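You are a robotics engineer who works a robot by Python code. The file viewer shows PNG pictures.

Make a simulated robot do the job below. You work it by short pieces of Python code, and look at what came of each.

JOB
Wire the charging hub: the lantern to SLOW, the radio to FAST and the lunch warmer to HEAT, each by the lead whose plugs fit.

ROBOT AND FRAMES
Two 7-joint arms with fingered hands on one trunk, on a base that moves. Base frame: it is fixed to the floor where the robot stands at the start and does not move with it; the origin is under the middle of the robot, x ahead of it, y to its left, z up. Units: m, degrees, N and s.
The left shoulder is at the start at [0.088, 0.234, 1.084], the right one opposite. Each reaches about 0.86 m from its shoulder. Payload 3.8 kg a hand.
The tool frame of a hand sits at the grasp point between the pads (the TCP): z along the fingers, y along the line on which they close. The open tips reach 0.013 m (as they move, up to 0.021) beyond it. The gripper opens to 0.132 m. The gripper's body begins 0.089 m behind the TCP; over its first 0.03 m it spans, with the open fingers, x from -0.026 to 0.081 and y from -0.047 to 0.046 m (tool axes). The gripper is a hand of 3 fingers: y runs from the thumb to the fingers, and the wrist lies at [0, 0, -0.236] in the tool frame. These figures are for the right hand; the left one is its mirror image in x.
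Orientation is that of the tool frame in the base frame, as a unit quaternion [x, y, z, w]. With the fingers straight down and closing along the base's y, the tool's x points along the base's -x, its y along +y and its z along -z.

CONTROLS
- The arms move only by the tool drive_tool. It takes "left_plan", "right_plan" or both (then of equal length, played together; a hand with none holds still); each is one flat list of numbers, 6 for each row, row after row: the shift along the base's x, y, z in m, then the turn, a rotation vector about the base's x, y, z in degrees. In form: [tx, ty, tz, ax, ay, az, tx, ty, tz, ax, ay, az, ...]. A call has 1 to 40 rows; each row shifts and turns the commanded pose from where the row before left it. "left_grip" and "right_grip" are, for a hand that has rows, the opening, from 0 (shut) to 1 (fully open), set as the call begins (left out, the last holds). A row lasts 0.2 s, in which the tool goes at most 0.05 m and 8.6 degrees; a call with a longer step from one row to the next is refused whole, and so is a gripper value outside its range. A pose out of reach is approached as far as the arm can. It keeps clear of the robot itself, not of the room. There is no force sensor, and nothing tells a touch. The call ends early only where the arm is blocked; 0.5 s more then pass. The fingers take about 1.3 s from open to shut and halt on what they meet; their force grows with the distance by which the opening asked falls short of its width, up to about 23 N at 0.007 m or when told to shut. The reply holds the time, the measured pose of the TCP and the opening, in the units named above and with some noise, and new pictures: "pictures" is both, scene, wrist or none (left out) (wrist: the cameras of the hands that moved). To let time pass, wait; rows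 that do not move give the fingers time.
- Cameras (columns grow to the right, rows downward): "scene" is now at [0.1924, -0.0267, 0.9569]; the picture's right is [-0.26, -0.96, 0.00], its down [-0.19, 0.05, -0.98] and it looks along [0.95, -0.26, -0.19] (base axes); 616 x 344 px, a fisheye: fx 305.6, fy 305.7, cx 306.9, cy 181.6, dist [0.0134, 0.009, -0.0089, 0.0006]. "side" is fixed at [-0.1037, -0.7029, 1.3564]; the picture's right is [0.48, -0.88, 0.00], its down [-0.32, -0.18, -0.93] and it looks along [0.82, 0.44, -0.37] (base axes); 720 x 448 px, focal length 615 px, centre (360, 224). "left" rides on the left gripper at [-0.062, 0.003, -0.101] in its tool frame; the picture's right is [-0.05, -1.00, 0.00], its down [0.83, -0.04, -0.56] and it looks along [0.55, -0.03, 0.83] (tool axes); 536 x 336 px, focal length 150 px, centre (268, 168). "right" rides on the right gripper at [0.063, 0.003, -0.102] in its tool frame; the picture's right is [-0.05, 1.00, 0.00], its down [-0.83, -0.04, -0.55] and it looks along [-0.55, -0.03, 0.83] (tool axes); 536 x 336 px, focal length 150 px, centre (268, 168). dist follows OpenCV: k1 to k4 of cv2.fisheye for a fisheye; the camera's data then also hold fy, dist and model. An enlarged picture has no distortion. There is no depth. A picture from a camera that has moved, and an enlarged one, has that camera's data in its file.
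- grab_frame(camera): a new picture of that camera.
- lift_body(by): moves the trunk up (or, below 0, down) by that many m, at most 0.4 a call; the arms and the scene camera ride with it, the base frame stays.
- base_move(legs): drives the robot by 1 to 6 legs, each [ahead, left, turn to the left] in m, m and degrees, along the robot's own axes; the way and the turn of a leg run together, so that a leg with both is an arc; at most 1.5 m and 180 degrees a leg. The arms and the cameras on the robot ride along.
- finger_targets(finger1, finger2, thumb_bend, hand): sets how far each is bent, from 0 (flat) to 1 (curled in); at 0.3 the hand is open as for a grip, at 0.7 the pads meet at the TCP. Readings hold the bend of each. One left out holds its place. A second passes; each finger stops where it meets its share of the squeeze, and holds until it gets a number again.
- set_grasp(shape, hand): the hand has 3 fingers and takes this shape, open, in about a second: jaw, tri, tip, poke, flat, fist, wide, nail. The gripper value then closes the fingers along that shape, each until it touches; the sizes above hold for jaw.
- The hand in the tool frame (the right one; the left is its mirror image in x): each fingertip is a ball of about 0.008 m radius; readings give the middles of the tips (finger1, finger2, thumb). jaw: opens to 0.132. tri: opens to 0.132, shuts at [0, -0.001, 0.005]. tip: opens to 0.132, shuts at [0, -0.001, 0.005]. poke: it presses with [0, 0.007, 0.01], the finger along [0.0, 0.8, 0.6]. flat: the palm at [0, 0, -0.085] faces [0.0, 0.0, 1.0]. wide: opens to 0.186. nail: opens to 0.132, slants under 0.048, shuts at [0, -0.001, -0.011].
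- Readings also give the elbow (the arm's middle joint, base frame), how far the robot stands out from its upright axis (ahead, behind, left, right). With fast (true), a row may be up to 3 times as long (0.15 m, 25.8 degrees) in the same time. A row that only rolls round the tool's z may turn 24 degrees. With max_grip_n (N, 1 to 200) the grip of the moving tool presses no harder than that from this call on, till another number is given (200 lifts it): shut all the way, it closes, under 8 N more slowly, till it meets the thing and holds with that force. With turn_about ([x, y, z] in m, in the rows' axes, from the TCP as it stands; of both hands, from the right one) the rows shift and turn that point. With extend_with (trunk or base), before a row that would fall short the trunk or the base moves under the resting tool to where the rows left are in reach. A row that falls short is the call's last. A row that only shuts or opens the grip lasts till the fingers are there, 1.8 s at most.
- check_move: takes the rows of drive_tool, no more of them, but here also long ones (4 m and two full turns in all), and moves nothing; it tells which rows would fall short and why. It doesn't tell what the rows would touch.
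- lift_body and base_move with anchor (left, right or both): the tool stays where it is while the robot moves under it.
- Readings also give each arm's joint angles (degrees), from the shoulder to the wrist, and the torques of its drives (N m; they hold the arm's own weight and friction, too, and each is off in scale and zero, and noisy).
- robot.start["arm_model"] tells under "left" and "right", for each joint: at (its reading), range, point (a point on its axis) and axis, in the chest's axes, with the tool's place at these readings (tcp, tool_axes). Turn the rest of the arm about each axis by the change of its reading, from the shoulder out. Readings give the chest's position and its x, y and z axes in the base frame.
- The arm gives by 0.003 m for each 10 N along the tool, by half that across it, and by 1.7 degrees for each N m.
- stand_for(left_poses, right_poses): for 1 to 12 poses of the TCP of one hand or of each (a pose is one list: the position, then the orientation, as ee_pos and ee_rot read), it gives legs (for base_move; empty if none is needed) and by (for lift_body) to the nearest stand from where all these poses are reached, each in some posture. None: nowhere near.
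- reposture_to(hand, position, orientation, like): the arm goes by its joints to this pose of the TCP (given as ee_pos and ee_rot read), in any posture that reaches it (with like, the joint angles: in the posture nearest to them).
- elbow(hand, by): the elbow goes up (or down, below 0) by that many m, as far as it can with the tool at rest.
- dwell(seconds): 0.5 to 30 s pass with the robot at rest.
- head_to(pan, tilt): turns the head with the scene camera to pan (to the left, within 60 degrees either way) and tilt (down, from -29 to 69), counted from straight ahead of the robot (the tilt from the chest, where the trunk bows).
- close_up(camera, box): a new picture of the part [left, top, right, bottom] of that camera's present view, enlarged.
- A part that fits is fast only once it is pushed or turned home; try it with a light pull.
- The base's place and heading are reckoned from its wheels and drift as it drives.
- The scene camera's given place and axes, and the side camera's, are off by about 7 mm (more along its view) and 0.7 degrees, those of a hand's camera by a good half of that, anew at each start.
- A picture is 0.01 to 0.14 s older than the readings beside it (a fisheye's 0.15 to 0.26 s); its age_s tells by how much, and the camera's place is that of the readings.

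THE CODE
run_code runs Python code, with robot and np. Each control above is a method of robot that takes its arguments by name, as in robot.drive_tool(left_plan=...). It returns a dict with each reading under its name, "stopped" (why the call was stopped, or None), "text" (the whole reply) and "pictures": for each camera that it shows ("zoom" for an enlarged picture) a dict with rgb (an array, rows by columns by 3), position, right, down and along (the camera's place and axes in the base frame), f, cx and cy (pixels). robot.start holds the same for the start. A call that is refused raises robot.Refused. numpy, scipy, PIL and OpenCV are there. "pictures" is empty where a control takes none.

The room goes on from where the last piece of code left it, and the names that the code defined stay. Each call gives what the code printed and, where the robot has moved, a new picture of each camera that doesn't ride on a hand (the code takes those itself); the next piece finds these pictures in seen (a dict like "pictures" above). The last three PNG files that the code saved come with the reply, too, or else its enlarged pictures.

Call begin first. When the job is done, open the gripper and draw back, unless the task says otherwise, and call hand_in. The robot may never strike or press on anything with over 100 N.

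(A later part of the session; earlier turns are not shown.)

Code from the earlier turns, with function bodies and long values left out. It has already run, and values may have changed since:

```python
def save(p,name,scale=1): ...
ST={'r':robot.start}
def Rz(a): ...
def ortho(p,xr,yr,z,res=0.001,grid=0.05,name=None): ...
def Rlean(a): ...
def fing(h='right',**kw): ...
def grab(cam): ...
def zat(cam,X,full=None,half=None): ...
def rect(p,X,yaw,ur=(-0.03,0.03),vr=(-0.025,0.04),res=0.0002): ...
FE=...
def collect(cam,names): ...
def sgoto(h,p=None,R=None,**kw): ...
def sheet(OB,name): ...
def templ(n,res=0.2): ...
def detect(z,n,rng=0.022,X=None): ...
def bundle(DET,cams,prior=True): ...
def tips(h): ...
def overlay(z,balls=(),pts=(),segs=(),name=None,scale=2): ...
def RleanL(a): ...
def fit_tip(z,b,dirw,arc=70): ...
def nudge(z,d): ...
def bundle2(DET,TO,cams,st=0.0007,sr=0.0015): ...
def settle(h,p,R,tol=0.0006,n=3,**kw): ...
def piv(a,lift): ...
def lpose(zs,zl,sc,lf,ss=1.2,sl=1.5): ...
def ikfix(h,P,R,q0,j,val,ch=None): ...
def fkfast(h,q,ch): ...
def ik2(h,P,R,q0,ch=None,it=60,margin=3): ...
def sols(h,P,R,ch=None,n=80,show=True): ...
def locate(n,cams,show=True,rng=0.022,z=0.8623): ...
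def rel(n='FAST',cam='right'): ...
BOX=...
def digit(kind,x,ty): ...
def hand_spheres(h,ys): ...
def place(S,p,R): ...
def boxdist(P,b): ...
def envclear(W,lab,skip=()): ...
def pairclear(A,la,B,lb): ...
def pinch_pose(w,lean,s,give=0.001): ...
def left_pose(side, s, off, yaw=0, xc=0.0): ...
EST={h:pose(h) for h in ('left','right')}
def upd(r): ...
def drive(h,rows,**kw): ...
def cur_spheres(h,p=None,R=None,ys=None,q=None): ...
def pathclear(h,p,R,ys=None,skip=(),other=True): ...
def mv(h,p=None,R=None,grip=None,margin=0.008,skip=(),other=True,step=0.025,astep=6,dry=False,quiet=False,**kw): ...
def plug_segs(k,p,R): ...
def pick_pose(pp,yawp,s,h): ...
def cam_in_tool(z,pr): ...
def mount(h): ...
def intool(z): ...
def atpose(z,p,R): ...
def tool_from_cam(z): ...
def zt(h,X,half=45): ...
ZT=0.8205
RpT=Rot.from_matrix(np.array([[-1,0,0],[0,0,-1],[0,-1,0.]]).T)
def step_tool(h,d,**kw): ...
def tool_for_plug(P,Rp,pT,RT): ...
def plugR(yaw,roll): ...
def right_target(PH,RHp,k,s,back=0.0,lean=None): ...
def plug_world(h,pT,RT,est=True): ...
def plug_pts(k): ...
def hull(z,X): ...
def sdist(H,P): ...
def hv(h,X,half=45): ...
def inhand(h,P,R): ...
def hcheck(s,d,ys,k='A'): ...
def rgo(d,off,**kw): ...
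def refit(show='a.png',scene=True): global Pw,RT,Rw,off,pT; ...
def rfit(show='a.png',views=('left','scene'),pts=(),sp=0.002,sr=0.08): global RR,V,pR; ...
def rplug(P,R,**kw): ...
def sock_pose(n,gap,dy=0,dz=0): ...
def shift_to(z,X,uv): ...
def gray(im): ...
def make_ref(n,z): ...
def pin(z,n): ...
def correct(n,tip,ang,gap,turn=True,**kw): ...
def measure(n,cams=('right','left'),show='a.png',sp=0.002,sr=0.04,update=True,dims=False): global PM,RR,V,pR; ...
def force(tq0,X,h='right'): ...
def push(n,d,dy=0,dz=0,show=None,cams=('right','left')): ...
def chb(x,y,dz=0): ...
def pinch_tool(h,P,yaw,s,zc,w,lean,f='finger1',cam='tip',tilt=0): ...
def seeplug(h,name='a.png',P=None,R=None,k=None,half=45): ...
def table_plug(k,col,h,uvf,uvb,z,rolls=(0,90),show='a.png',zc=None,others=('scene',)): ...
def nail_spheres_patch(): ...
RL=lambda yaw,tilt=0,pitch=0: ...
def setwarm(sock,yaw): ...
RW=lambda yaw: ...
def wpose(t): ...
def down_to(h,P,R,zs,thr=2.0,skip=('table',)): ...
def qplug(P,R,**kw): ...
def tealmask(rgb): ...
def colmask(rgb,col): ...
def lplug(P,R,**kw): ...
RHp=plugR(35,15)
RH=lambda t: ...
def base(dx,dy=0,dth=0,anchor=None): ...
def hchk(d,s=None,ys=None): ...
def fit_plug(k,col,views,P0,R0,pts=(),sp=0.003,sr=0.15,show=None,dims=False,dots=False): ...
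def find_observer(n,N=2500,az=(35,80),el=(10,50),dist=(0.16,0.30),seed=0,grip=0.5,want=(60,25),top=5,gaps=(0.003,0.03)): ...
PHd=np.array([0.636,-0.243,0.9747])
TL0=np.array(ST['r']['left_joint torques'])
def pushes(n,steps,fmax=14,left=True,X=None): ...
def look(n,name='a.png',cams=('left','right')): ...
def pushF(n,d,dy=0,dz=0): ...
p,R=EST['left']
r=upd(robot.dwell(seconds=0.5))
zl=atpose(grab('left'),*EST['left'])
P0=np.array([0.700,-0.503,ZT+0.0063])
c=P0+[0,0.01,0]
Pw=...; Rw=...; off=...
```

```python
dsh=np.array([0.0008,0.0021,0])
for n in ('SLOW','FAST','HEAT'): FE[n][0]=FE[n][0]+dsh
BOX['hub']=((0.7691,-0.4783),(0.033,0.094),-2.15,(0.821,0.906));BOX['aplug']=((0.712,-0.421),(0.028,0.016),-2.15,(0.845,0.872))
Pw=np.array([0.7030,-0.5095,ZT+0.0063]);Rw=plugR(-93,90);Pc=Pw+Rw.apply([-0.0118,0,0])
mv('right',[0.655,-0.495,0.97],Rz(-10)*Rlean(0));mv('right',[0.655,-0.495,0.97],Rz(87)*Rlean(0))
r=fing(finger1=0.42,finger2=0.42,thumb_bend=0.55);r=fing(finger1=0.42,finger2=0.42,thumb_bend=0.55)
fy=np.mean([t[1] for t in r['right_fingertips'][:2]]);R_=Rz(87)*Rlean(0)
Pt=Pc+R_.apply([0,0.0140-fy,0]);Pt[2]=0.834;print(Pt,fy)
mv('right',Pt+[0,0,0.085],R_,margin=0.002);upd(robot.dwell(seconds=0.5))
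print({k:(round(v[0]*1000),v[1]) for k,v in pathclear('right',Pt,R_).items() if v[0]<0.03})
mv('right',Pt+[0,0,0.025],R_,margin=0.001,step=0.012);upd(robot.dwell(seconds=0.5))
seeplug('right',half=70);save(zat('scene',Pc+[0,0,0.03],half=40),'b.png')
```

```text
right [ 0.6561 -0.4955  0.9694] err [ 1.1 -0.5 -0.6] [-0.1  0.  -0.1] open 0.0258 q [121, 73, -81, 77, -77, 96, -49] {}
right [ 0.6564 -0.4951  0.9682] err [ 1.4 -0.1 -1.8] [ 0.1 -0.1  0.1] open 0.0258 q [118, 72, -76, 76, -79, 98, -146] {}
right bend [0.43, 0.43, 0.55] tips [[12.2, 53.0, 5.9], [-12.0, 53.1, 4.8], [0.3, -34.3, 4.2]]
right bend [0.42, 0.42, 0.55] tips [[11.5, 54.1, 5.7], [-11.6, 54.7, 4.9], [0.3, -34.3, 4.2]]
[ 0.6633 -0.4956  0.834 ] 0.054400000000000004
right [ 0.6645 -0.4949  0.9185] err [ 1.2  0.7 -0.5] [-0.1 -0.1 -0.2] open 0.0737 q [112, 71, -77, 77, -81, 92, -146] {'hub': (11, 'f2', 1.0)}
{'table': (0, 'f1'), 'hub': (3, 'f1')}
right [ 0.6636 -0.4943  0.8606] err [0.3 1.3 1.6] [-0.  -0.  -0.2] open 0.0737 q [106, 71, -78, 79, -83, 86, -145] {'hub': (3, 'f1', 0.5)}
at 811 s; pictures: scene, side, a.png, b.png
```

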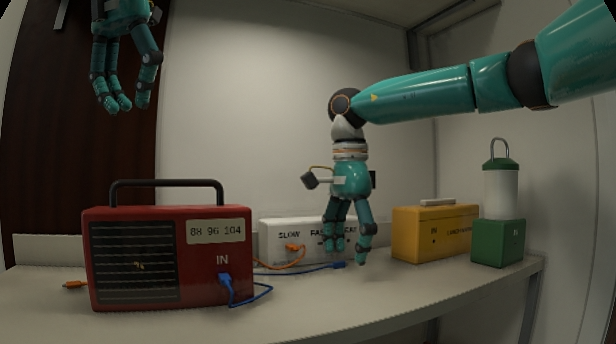

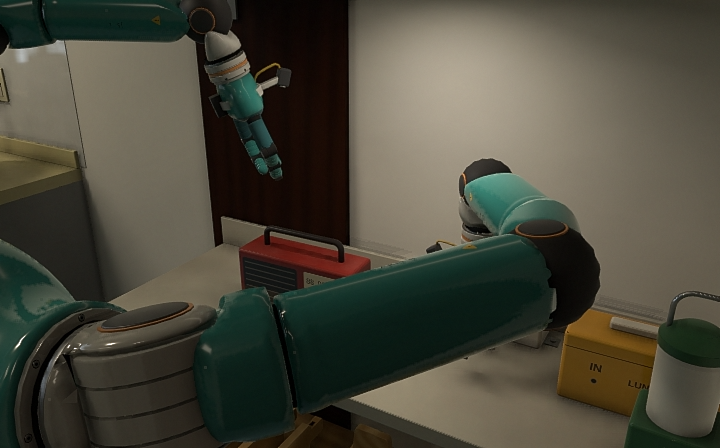

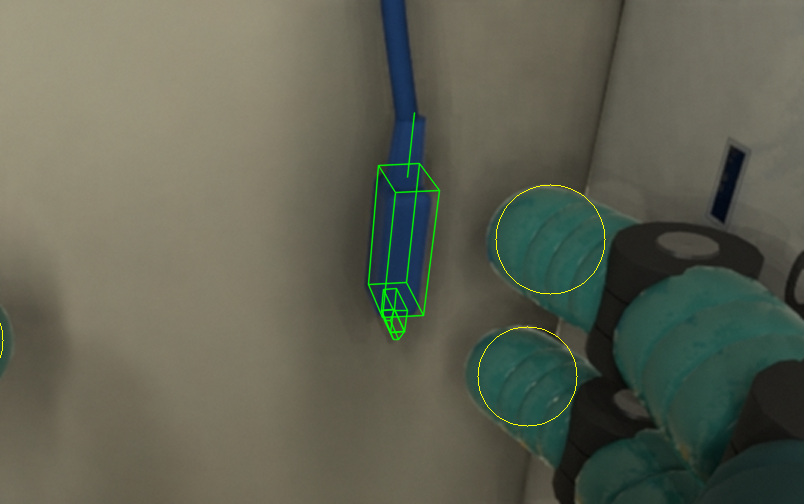

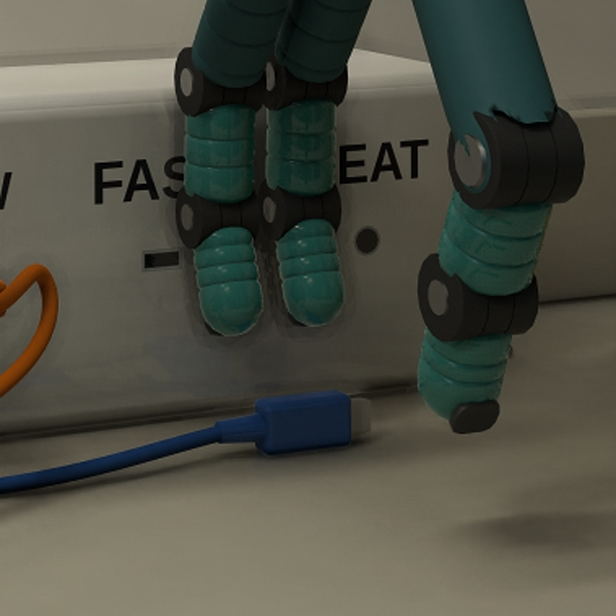

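```python
mv('right',Pt+[0,0,0.0003],R_,margin=0.001,skip=('table',),step=0.008);upd(robot.dwell(seconds=0.5));seeplug('right','b.png',half=70)
d=R_.apply([0,-0.047,0])
drive('right',[list(d/20)+[0,0,0]]*20);upd(robot.dwell(seconds=0.5))
Pw=Pw+R_.apply([0,-0.0445,0]);seeplug('right',half=70);save(zat('scene',Pw+[0,0.03,0.02],half=40),'c.png')
```

```text
right [ 0.6632 -0.4947  0.8339] err [-0.1  0.9 -0.4] [-0.1 -0.1 -0.2] open 0.0738 q [104, 70, -78, 79, -84, 83, -145] {'hub': (4, 'f1', 0.0)}
at 818 s; pictures: scene, side, b.png, a.png, c.png
```

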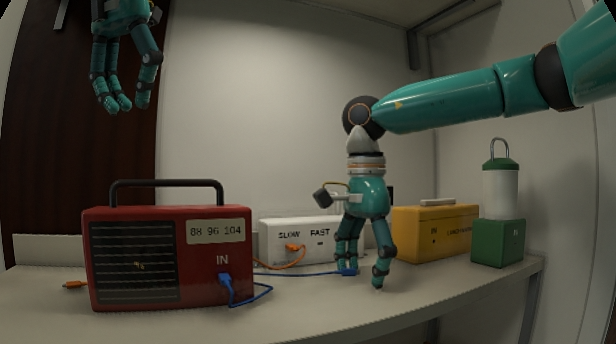

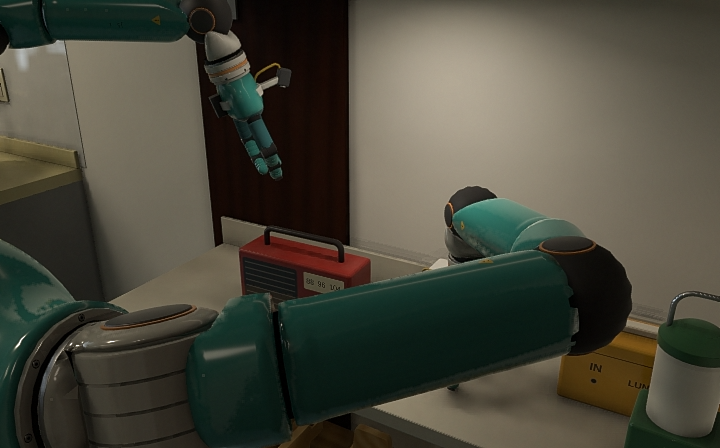

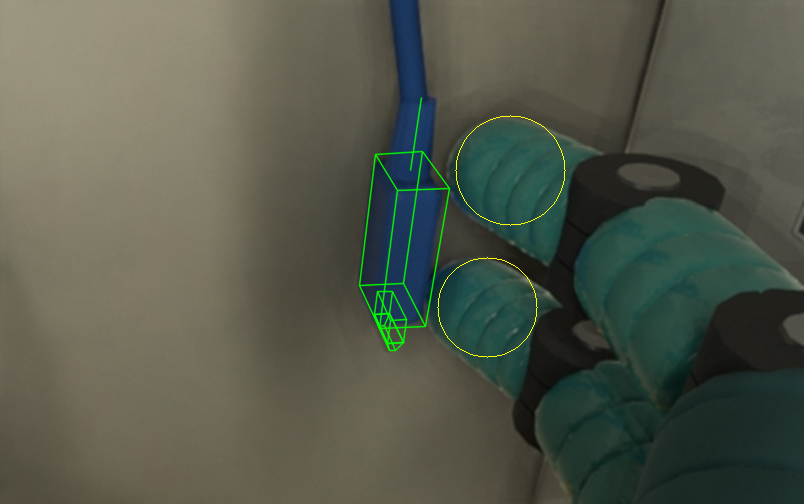

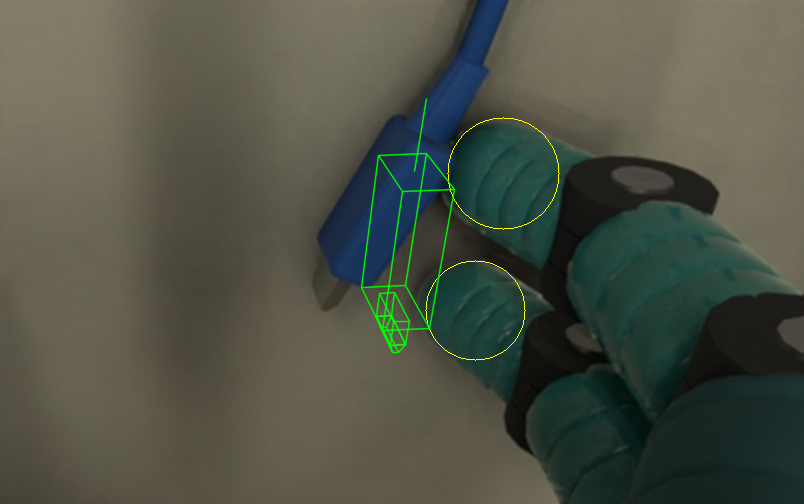

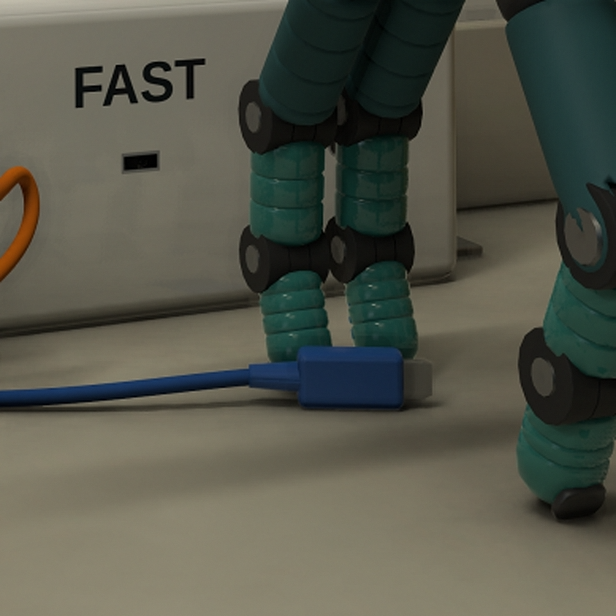

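```python
drive('right',[list(R_.apply([0,0.002,0]))+[0,0,0]]*2)
mv('right',EST['right'][0]+[0,0,0.04],skip=('table',),step=0.01)
mv('right',[0.652,-0.492,0.875],Rz(65)*Rlean(0),grip=0.2);upd(robot.dwell(seconds=0.5))
P0=np.array([0.649,-0.503,ZT+0.0063]);R0=plugR(-118,90);c=P0+R0.apply([-0.01,0,0])
Pw,Rw,off=fit_plug('C','blue',[(hv('right',c,45),0.0),(zat('scene',c,half=26),0.0015)],P0,R0,show='b.png',sp=0.006,sr=0.15)
print(Pw,Rw.as_euler('ZYX',degrees=True).round(1),(np.array(off)*1000).round(1).tolist())
yw=Rw.as_euler('ZYX',degrees=True)[0];Rw=plugR(yw,90);Pc=Pw+Rw.apply([-0.0118,0,0])
down_to('right',Pc,Rz(yw+180)*Rlean(0),[0.845,0.839,0.836,0.834])
seeplug('right')
```

```text
right [ 0.621  -0.4919  0.8731] err [-0.   0.8 -1.1] [-0.   0.  -0.1] open 0.0742 q [107, 78, -77, 91, -82, 86, -139] {}
right [ 0.6522 -0.4912  0.8751] err [0.2 0.8 0.1] [0.1 0.2 0.3] open 0.03 q [110, 73, -79, 82, -81, 87, -122] {'hub': (15, 'f1', 1.0)}
[ 0.6504 -0.499   0.8264] [-119.8   -0.    88.6] [[-0.0, -0.0, -0.0], [0.5, 0.3, 0.4]]
right [ 0.6561 -0.491   0.846 ] err [-0.1 -2.3  1. ] [ 0.1 -0.1  0. ] open 0.0263 q [107, 72, -80, 81, -83, 84, -117] {'hub': (21, 'f1', 1.0)}
   0.839 [0.656, -0.4889, 0.8399] [0. 0. 0.]
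   0.836 [0.6577, -0.4906, 0.8349] [-0.   0.1  0.2]
   0.834 [0.6577, -0.4876, 0.8354] [ 0.3  0.8 -2.2]
at 826 s; pictures: scene, side, b.png, a.png
```

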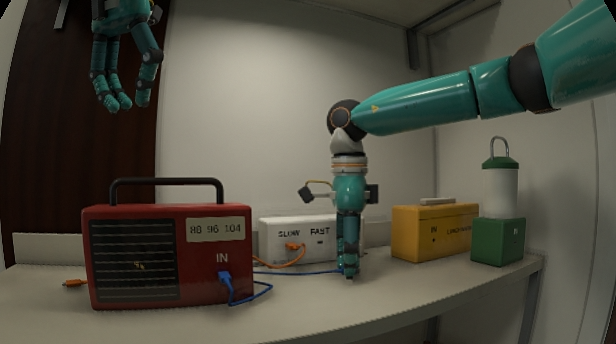

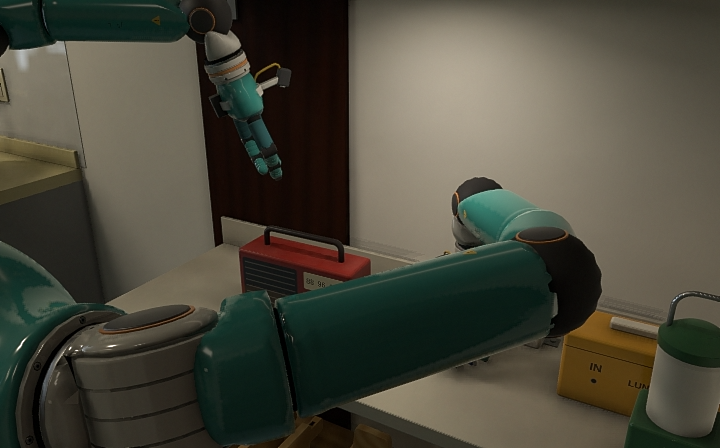

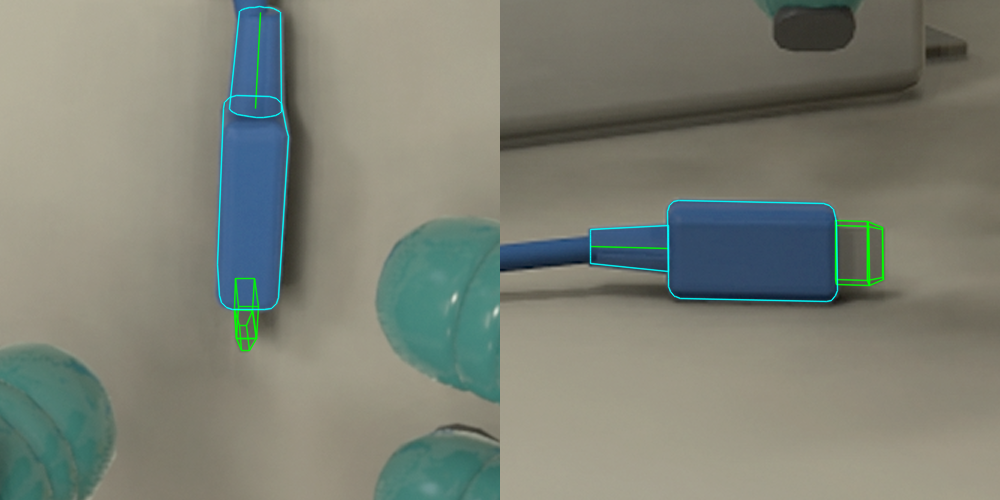

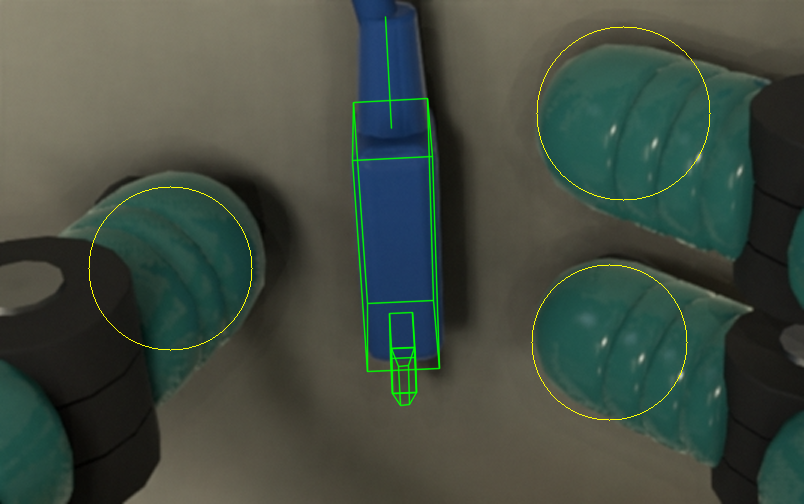

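```python
drive('right',[[0]*6]*3,right_grip=0.09,max_grip_n=8);r=drive('right',[[0]*6]*2,right_grip=0.0);r=upd(robot.dwell(seconds=0.5))
print(r['right_opening'],(np.array(r['right_fingertips'])*1000).round(1).tolist())
pQ,RQ=inhand('right',Pw,Rw)
qplug(Pw+[0,0,0.006],Rw,skip=('table',),step=0.003)
qplug([0.56,-0.475,ZT+0.013],plugR(-128,90),skip=('table',),step=0.012)
qplug([0.525,-0.435,ZT+0.012],plugR(-128,90),skip=('table',),step=0.012)
qplug([0.540,-0.410,ZT+0.011],plugR(-112,90),skip=('table',),step=0.008,astep=4)
qplug([0.534,-0.405,ZT+0.009],plugR(-132,90),skip=('table',),step=0.008,astep=4)
r=upd(robot.dwell(seconds=0.5));print(r['right_opening'])
save(grab('right'),'a.png',2);save(zat('scene',[0.6,-0.38,0.84],half=60),'c.png',1.2)
```

```text
0.011 [[12.3, 10.9, 4.1], [-12.5, 10.9, 4.0], [-0.5, -9.7, 2.4]]
right [ 0.6559 -0.4875  0.8397] err [-0.8  0.9 -0.7] [ 0.  -0.1  0.1] open 0.0108 q [106, 71, -80, 82, -83, 83, -116] {}
right [ 0.5695 -0.4672  0.8413] err [ 1.8 -1.7 -0.2] [ 0.2  0.4 -0. ] open 0.0108 q [104, 81, -79, 106, -84, 80, -94] {}
right [ 0.5308 -0.4252  0.8412] err [-1.9  0.3  0.7] [-0.3  0.   0.1] open 0.0108 q [105, 81, -78, 116, -86, 81, -82] {}
right [ 0.5444 -0.3995  0.8391] err [-0.4 -0.8 -0.4] [ 0.1 -0.2  0.1] open 0.0108 q [105, 75, -77, 113, -86, 82, -96] {'radio': (20, 'cam', 1.0)}
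right [ 0.543  -0.3959  0.8368] err [ 0.6  0.1 -0.7] [ 0.  -0.2 -0.4] open 0.0108 q [106, 75, -78, 114, -86, 82, -75] {'radio': (15, 'cam', 0.75)}
0.0108
at 837 s; pictures: scene, side, a.png, c.png
```

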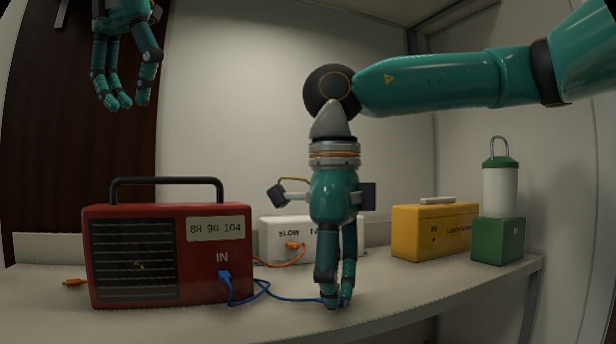

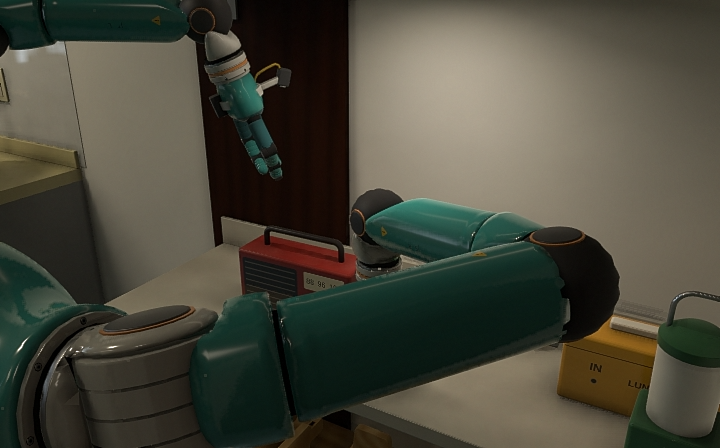

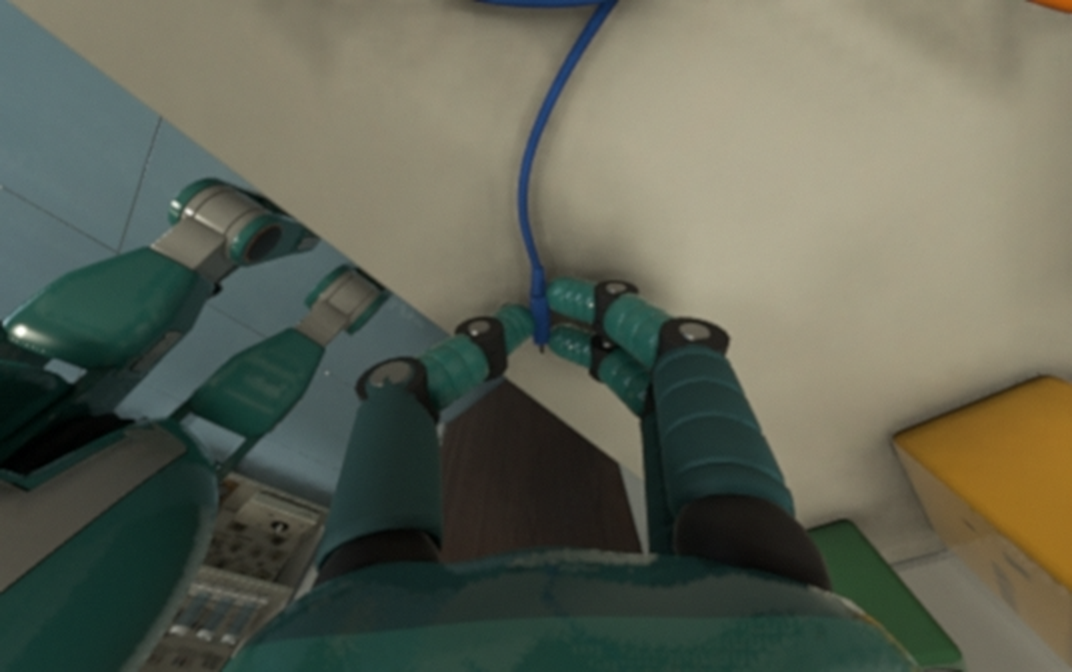

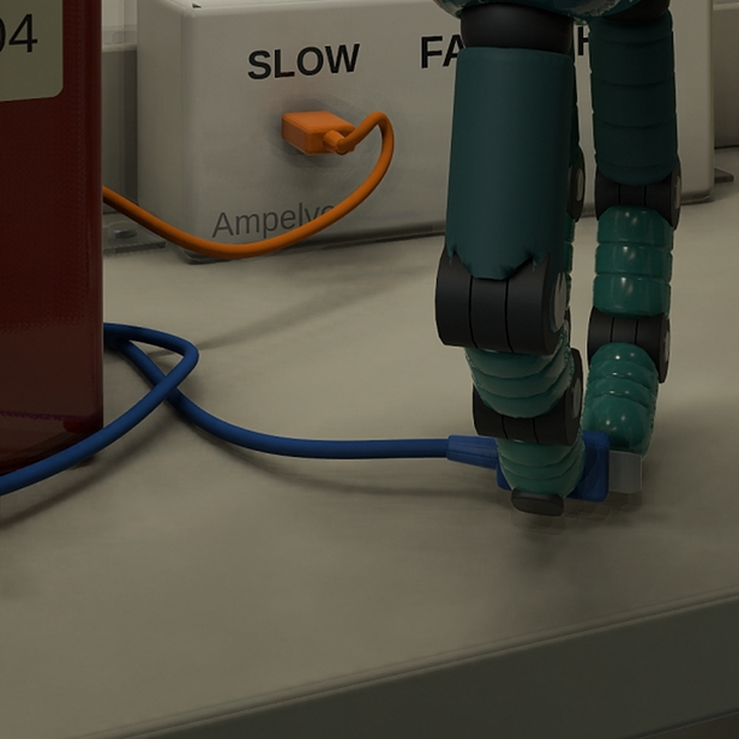

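```python
Pw,Rw=np.array([0.534,-0.405,ZT+0.0063]),plugR(-132,90)
P_,R_=tool_for_plug(Pw,Rw,pQ,RQ)
down_to('right',P_,R_,[0.8372,0.836,0.835,0.834,0.8333],thr=2.0)
drive('right',[[0]*6]*3,right_grip=0.11);upd(robot.dwell(seconds=0.5))
drive('right',[[0]*6]*3,right_grip=0.2);upd(robot.dwell(seconds=0.5));seeplug('right','b.png')
mv('right',EST['right'][0]+[0,0,0.05],skip=('table',),step=0.01);upd(robot.dwell(seconds=0.5))
c=Pw+Rw.apply([-0.01,0,0])
Pw,Rw,off=fit_plug('C','blue',[(hv('right',c,45),0.0004),(zat('scene',c,half=26),0.0015)],Pw,Rw,show='a.png',sp=0.005,sr=0.2)
print(Pw,Rw.as_euler('ZYX',degrees=True).round(1),(np.array(off)*1000).round(1).tolist())
```

```text
right [ 0.5429 -0.3961  0.8367] err [ 0.5 -0.1 -0.5] [-0.1 -0.1 -0.3] open 0.0108 q [106, 75, -78, 114, -86, 82, -75] {'radio': (15, 'cam', 0.0)}
   0.836 [0.5412, -0.3955, 0.8365] [0. 0. 0.]
   0.835 [0.543, -0.3964, 0.8355] [-0. -0. -0.]
   0.834 [0.5421, -0.3946, 0.8338] [-0.   0.  -0.4]
   0.8333 [0.5429, -0.3961, 0.8332] [ 0.7 -0.3 -2. ]
right [ 0.5417 -0.3959  0.8837] err [-0.8  0.1  0.4] [ 0.1 -0.1 -0. ] open 0.026 q [110, 76, -75, 113, -82, 87, -76] {'radio': (15, 'cam', 0.0)}
[ 0.5344 -0.4052  0.8255] [-131.6    0.1   90.2] [[-0.0, -0.0, 0.0], [0.1, 0.7, -0.4]]
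at 847 s; pictures: scene, side, b.png, a.png
```

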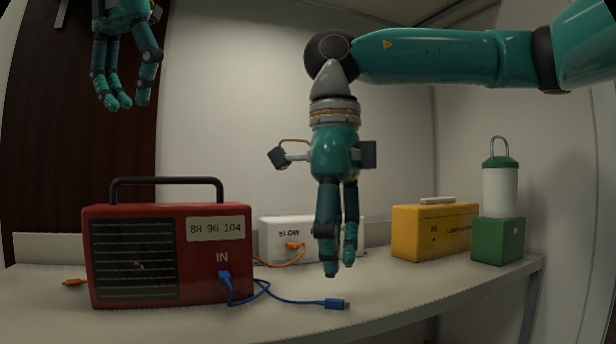

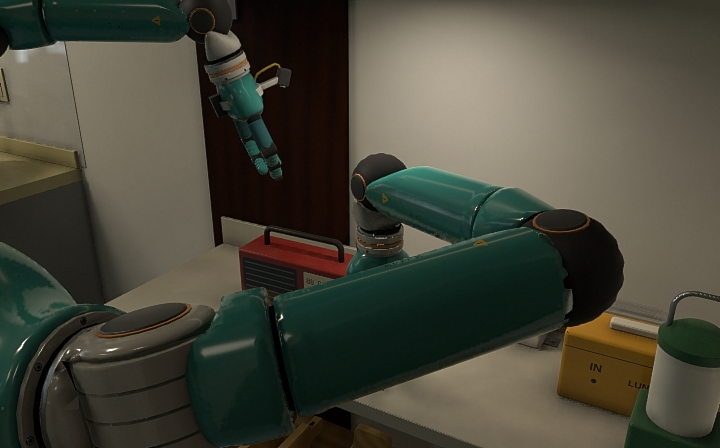

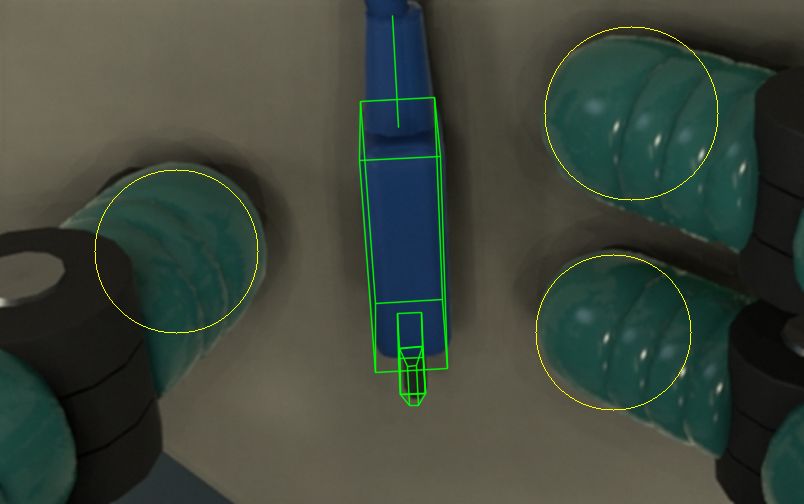

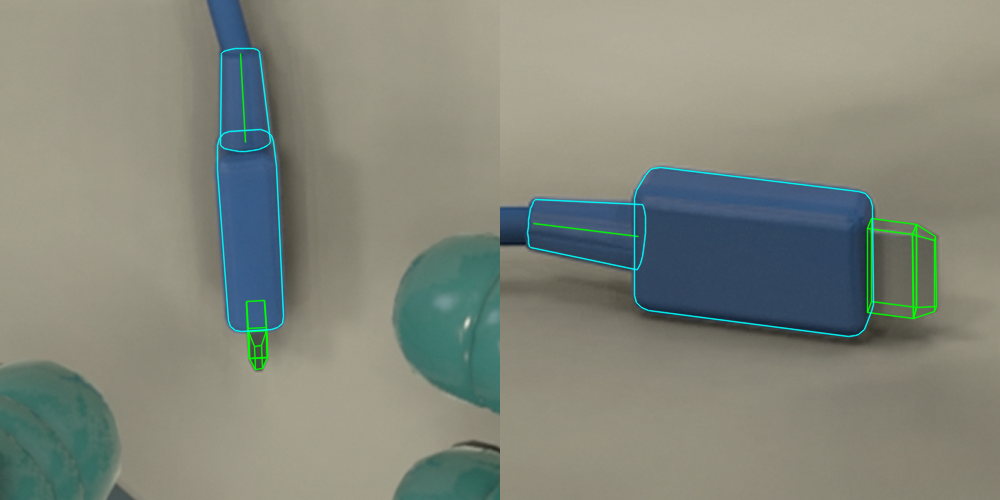

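```python
mv('right',[0.58,-0.47,0.99],Rz(25)*Rlean(15))
mv('right',[0.66,-0.56,1.01],Rz(0)*Rlean(40))
yw=Rw.as_euler('ZYX',degrees=True)[0]
Pt,Rt=pick_pose(Pw,yw,-0.0085,0.0085);print(Pt)
mv('left',[0.55,-0.27,1.05],Rz(-75)*RleanL(10),grip=0.2)
mv('left',Pt+[0,0.015,0.12],Rt)
mv('left',Pt+[0,0,0.03],Rt);upd(robot.dwell(seconds=0.5))
c=Pw+Rw.apply([-0.01,0,0])
Pw,R,off=fit_plug('C','blue',[(hv('left',c,45),0.0),(zat('scene',c,half=26),0.0015)],Pw,Rw,show=None,sp=0.003,sr=0.05);print(Pw,R.as_euler('ZYX',degrees=True),np.array(off)*1000)
yw=R.as_euler('ZYX',degrees=True)[0];Rw=plugR(yw,90);Pt,Rt=pick_pose(Pw,yw,-0.0085,0.0085)
down_to('left',Pt,Rt,[0.843,0.838,0.835,0.834,0.833],thr=1.5)
seeplug('left','b.png')
drive('left',[[0]*6]*3,left_grip=0.09,max_grip_n=12);r=drive('left',[[0]*6]*2,left_grip=0.0);r=upd(robot.dwell(seconds=0.5))
print(r['left_opening'],(np.array(r['left_fingertips'])*1000).round(1).tolist())
pT,RT=inhand('left',Pw,Rw)
mv('left',EST['left'][0]+[0,0,0.015],skip=('table',),step=0.006);upd(robot.dwell(seconds=0.5))
Pw,Rw=plug_world('left',pT,RT);c=Pw+Rw.apply([-0.01,0,0])
Pw,Rw,off=fit_plug('C','blue',[(hv('left',c,45),0.0),(zat('scene',c,half=26),0.0015)],Pw,Rw,show='a.png',sp=0.002,sr=0.08)
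pT,RT=inhand('left',Pw,Rw);print(pT*1000,(RpT.inv()*RT).as_rotvec(degrees=True),np.array(off)*1000)
```

```text
right [ 0.5804 -0.4706  0.9902] err [ 0.4 -0.6  0.2] [-0.1  0.3  0.4] open 0.026 q [117, 92, -70, 110, -77, 84, -69] {}
right [ 0.6588 -0.5597  1.0086] err [-1.2  0.3 -1.4] [-0.2  0.1 -0.1] open 0.026 q [109, 102, -70, 111, -98, 62, -48] {}
[ 0.54   -0.3988  0.8337]
left [ 0.5484 -0.2709  1.0501] err [-1.6 -0.9  0.1] [0.4 0.2 0.2] open 0.0259 q [151, 36, -95, 79, -52, 78, -94] {'shelf': (20, 'arm', 0.0)}
left [ 0.5378 -0.385   0.9537] err [-2.2 -1.2  0. ] [-0.2  0.2  0.1] open 0.0259 q [142, 5, -91, 47, -61, 88, -152] {}
left [ 0.5396 -0.4001  0.8634] err [-0.4 -1.3 -0.3] [-0.2  0.2  0.2] open 0.0259 q [134, 0, -94, 45, -66, 81, -151] {}
[ 0.5345 -0.4053  0.8267] [-131.7292    0.0297   91.926 ] [[-0.     -0.     -0.    ]
 [ 0.6098  0.5169  0.6397]]
left [ 0.5393 -0.3988  0.8423] err [-0.9  0.1 -0.7] [-0.2  0.1 -0.1] open 0.0259 q [132, -1, -97, 46, -65, 78, -151] {}
   0.838 [0.5416, -0.3983, 0.84] [0. 0. 0.]
   0.835 [0.5409, -0.398, 0.8341] [ 0.   0.2 -0.5]
   0.834 [0.5409, -0.3979, 0.8341] [ 0.2  0.2 -0.7]
   0.833 [0.5404, -0.3997, 0.8348] [-0.8 -0.5 -3.7]
0.0074 [[-12.0, 10.0, 4.1], [11.6, 10.6, 4.9], [0.1, -10.3, 2.8]]
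left [ 0.5406 -0.3986  0.8481] err [ 0.3  0.5 -0.5] [-0.1 -0.  -0.1] open 0.0073 q [133, -1, -96, 45, -65, 79, -152] {}
[-7.3928  1.5605  7.339 ] [-3.8096  7.3861  1.1897] [[-0.0001 -0.     -0.    ]
 [ 0.6492  0.5491  1.1591]]
at 865 s; pictures: scene, side, b.png, a.png
```

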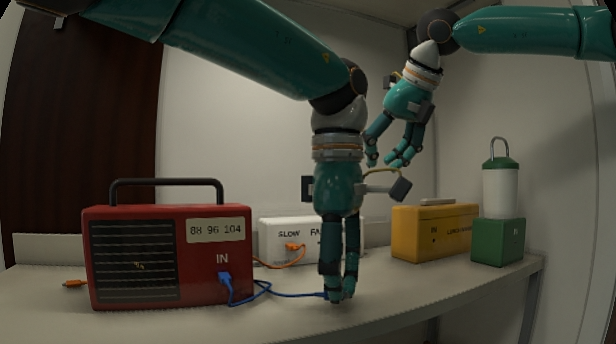

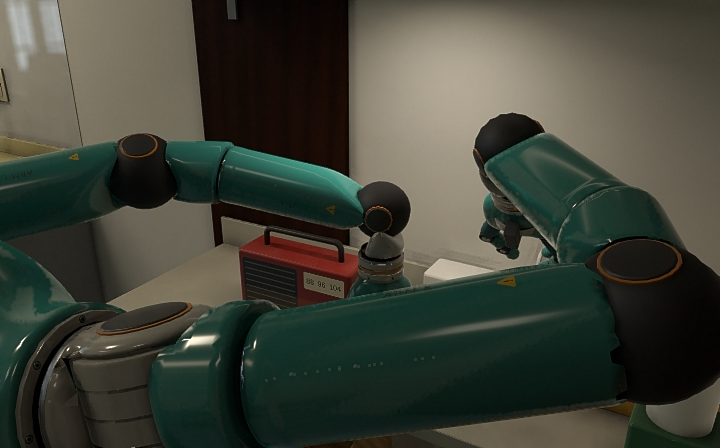

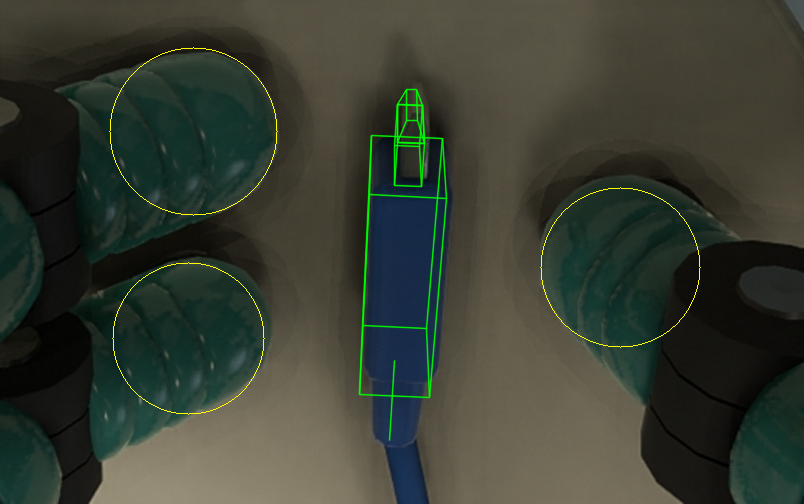

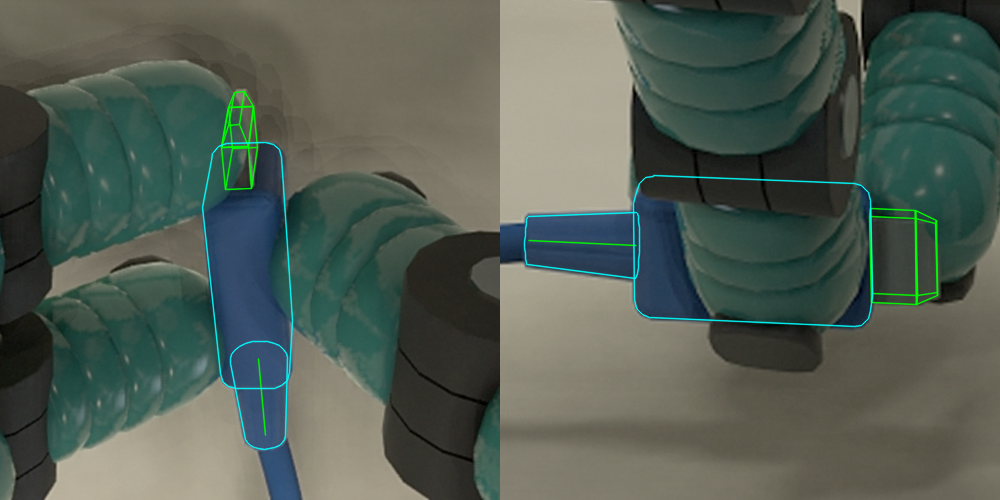

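```python
ppT=pT.copy()
lplug([0.485,-0.435,0.885],plugR(-140,90),step=0.012)
lplug([0.46,-0.435,0.94],plugR(-135,90),step=0.012)
upd(robot.dwell(seconds=0.5));save(grab('right'),'b.png',1.6)
lplug([0.52,-0.42,0.95],plugR(-60,85),step=0.012)
lplug([0.545,-0.41,0.955],plugR(-15,60),step=0.012)
lplug([0.56,-0.40,0.965],plugR(20,35),step=0.012)
upd(robot.dwell(seconds=0.5));save(grab('right'),'a.png',2);print(ST['r']['left_opening']);save(zat('scene',[0.56,-0.38,0.9],half=90),'c.png',1.4)
```

```text
left [ 0.4879 -0.4298  0.8924] err [-2.1 -0.4 -0. ] [ 0.2 -0.2  0.1] open 0.0073 q [140, 0, -92, 57, -67, 77, -155] {'table': (14, 'f2', 0.0)}
left [ 0.4653 -0.4286  0.9471] err [ 0.8  0.4 -0.3] [ 0.2  0.2 -0. ] open 0.0073 q [145, 2, -88, 59, -64, 82, -148] {}
left [ 0.5162 -0.4124  0.9586] err [0.3 1.4 1.1] [ 0.1 -0.1 -0. ] open 0.0073 q [145, -2, -95, 39, -54, 89, -89] {}
left [ 0.5384 -0.4041  0.9619] err [-0.2  1.3 -0.1] [-0.   0.5 -0.1] open 0.0066 q [140, 20, -96, 64, -42, 62, -49] {}
left [ 0.5507 -0.397   0.9697] err [-0.5  0.4 -0.4] [-0.2  0.1  0.2] open 0.0066 q [159, 28, -125, 101, -49, -2, 0] {}
0.0066
at 878 s; pictures: scene, side, b.png, a.png, c.png
```

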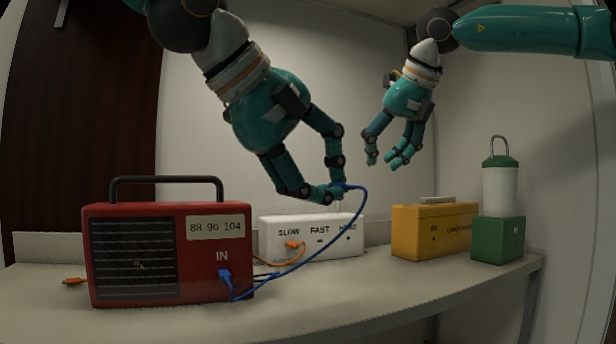

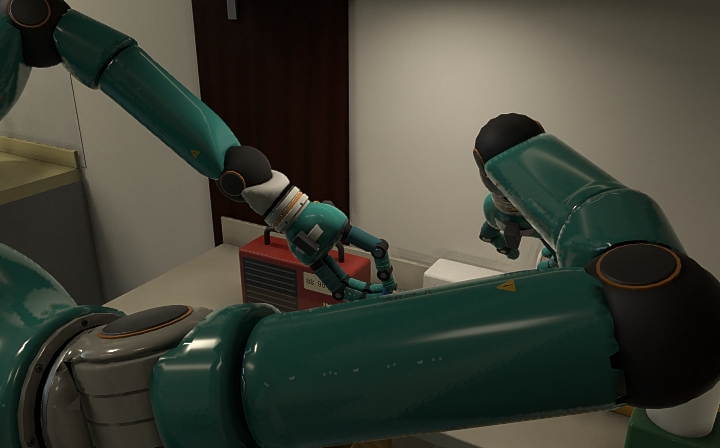

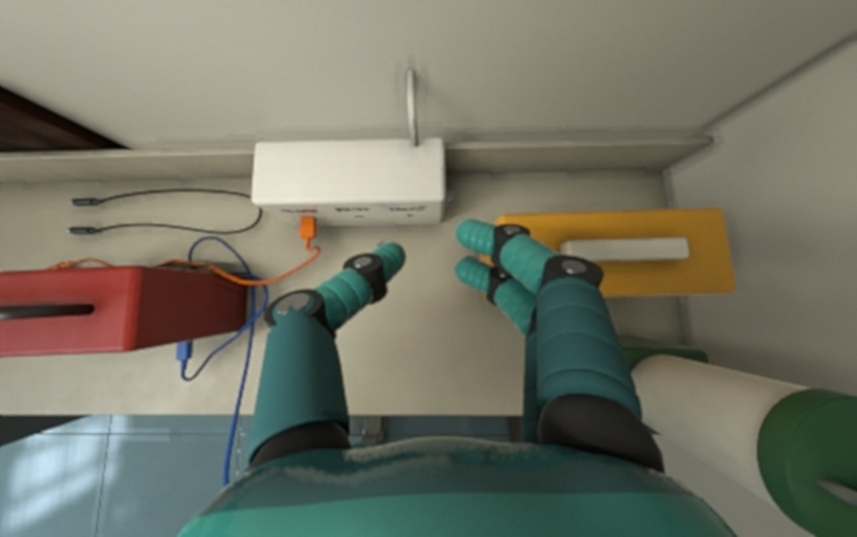

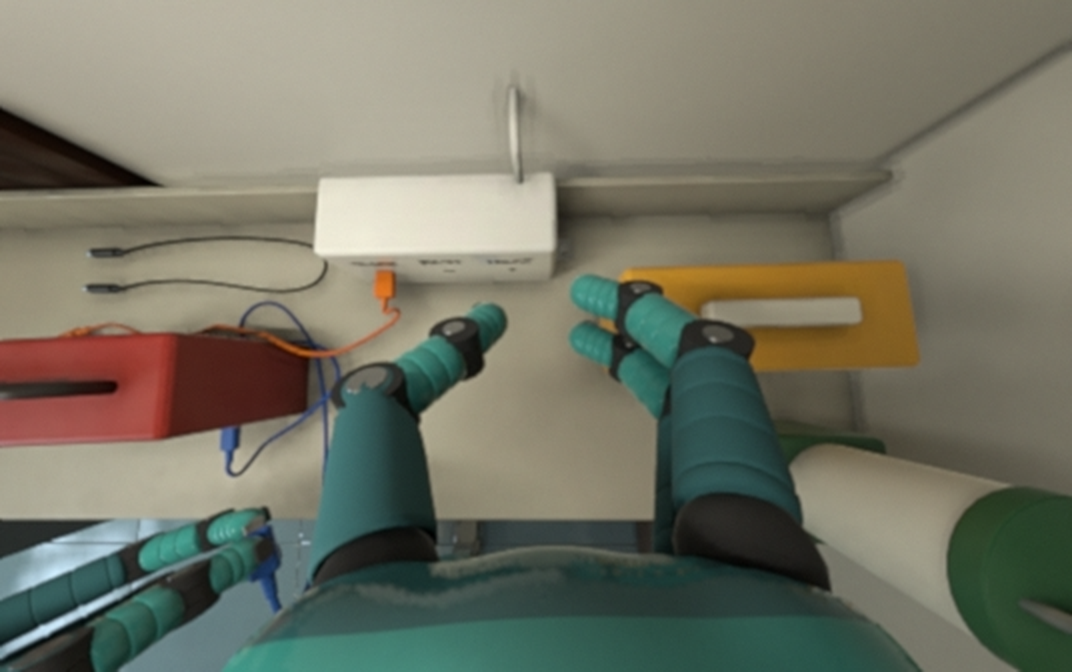

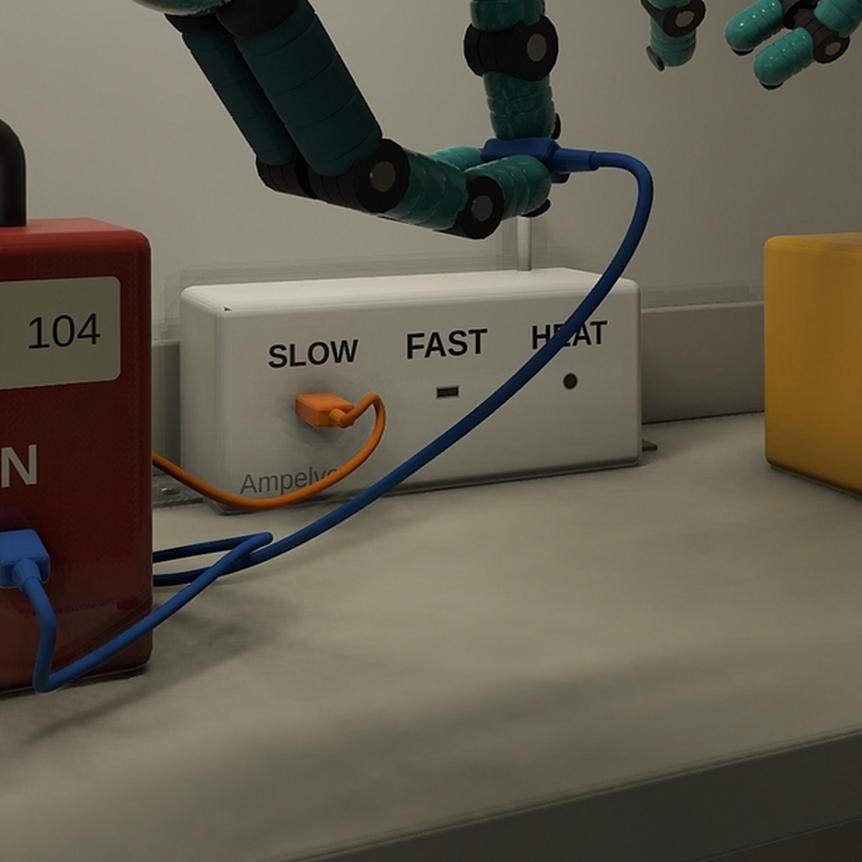

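```python
r=upd(robot.elbow(hand='left',by=-0.14));print(r['left_joint angles'],r['left_elbow'],r['left_opening'])
base(-0.12,-0.02,0,'left')
PH=np.array([0.575,-0.42,0.96]);SP=-0.016
lplug(PH,RHp,step=0.012)
upd(robot.head_to(pan=-20,tilt=-10))
mv('right',[0.65,-0.55,1.04],Rz(5)*Rlean(55))
r=upd(robot.elbow(hand='right',by=-0.06));print(r['right_joint angles'],r['right_elbow'])
P_,R_=right_target(PH,RHp,'C',SP,0.06)
mv('right',P_+[0.02,-0.045,0.03],Rz(20)*Rlean(58))
mv('right',P_+[0,-0.005,0.012],R_);upd(robot.dwell(seconds=0.5));print(ST['r']['right_elbow'])
fing(finger1=0.585,finger2=0.45,thumb_bend=0.625);fing(finger1=0.585,finger2=0.45,thumb_bend=0.625)
V,T=refit();save(grab('right'),'b.png',2)
```

```text
[154.3, 30.7, -118.9, 101.0, 73.2, -5.0, -126.7] [0.4149, 0.015, 1.2777] 0.0066
base [-0.0575, -0.2003, 0.2] [0.659, 0.28, 0.305, 0.605] L [0.5503, -0.3975, 0.9701] R [0.5406, -0.5763, 1.0101]
left [ 0.5651 -0.4186  0.9625] err [ 0.1  0.  -0.5] [ 0.3  0.1 -0.2] open 0.0058 q [114, 32, -83, 87, 29, -25, -119] {}
right [ 0.652  -0.5526  1.0386] err [ 2.  -2.6 -1.4] [ 0.1  0.  -0.2] open 0.026 q [106, 90, -68, 97, -110, 48, -50] {}
[85.0, 83.3, -38.8, 96.2, -115.5, 57.8, -55.2] [0.2064, -0.7082, 1.0921]
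right [ 0.5353 -0.5126  1.0166] err [-1.3 -1.1 -0.7] [-0.1 -0.2 -0.2] open 0.0262 q [65, 108, -34, 121, -105, 32, -53] {}
right [ 0.5158 -0.4711  0.9992] err [-0.8  0.4 -0.1] [-0.  0.  0.] open 0.0262 q [59, 106, -34, 114, -51, 24, -78] {}
[0.099, -0.7425, 1.1474]
right bend [0.58, 0.51, 0.62] tips [[12.0, 27.3, 5.4], [-12.6, 39.3, 6.8], [0.5, -22.4, 4.2]]
right bend [0.58, 0.45, 0.62] tips [[12.0, 27.3, 5.4], [-11.8, 49.0, 5.6], [0.5, -22.4, 4.2]]
in left [-6.8  1.7  7.7] [-4.6  6.7  1.1] offs [[-0.0, 0.0, -0.0], [0.8, 0.5, 0.4], [0.2, 0.5, 1.6]]
right tips in plug frame [[-71.4, -28.1, 37.8], [-86.9, -37.0, 11.0], [-66.9, 21.5, 48.7]]
at 896 s; pictures: scene, side, a.png, b.png
```

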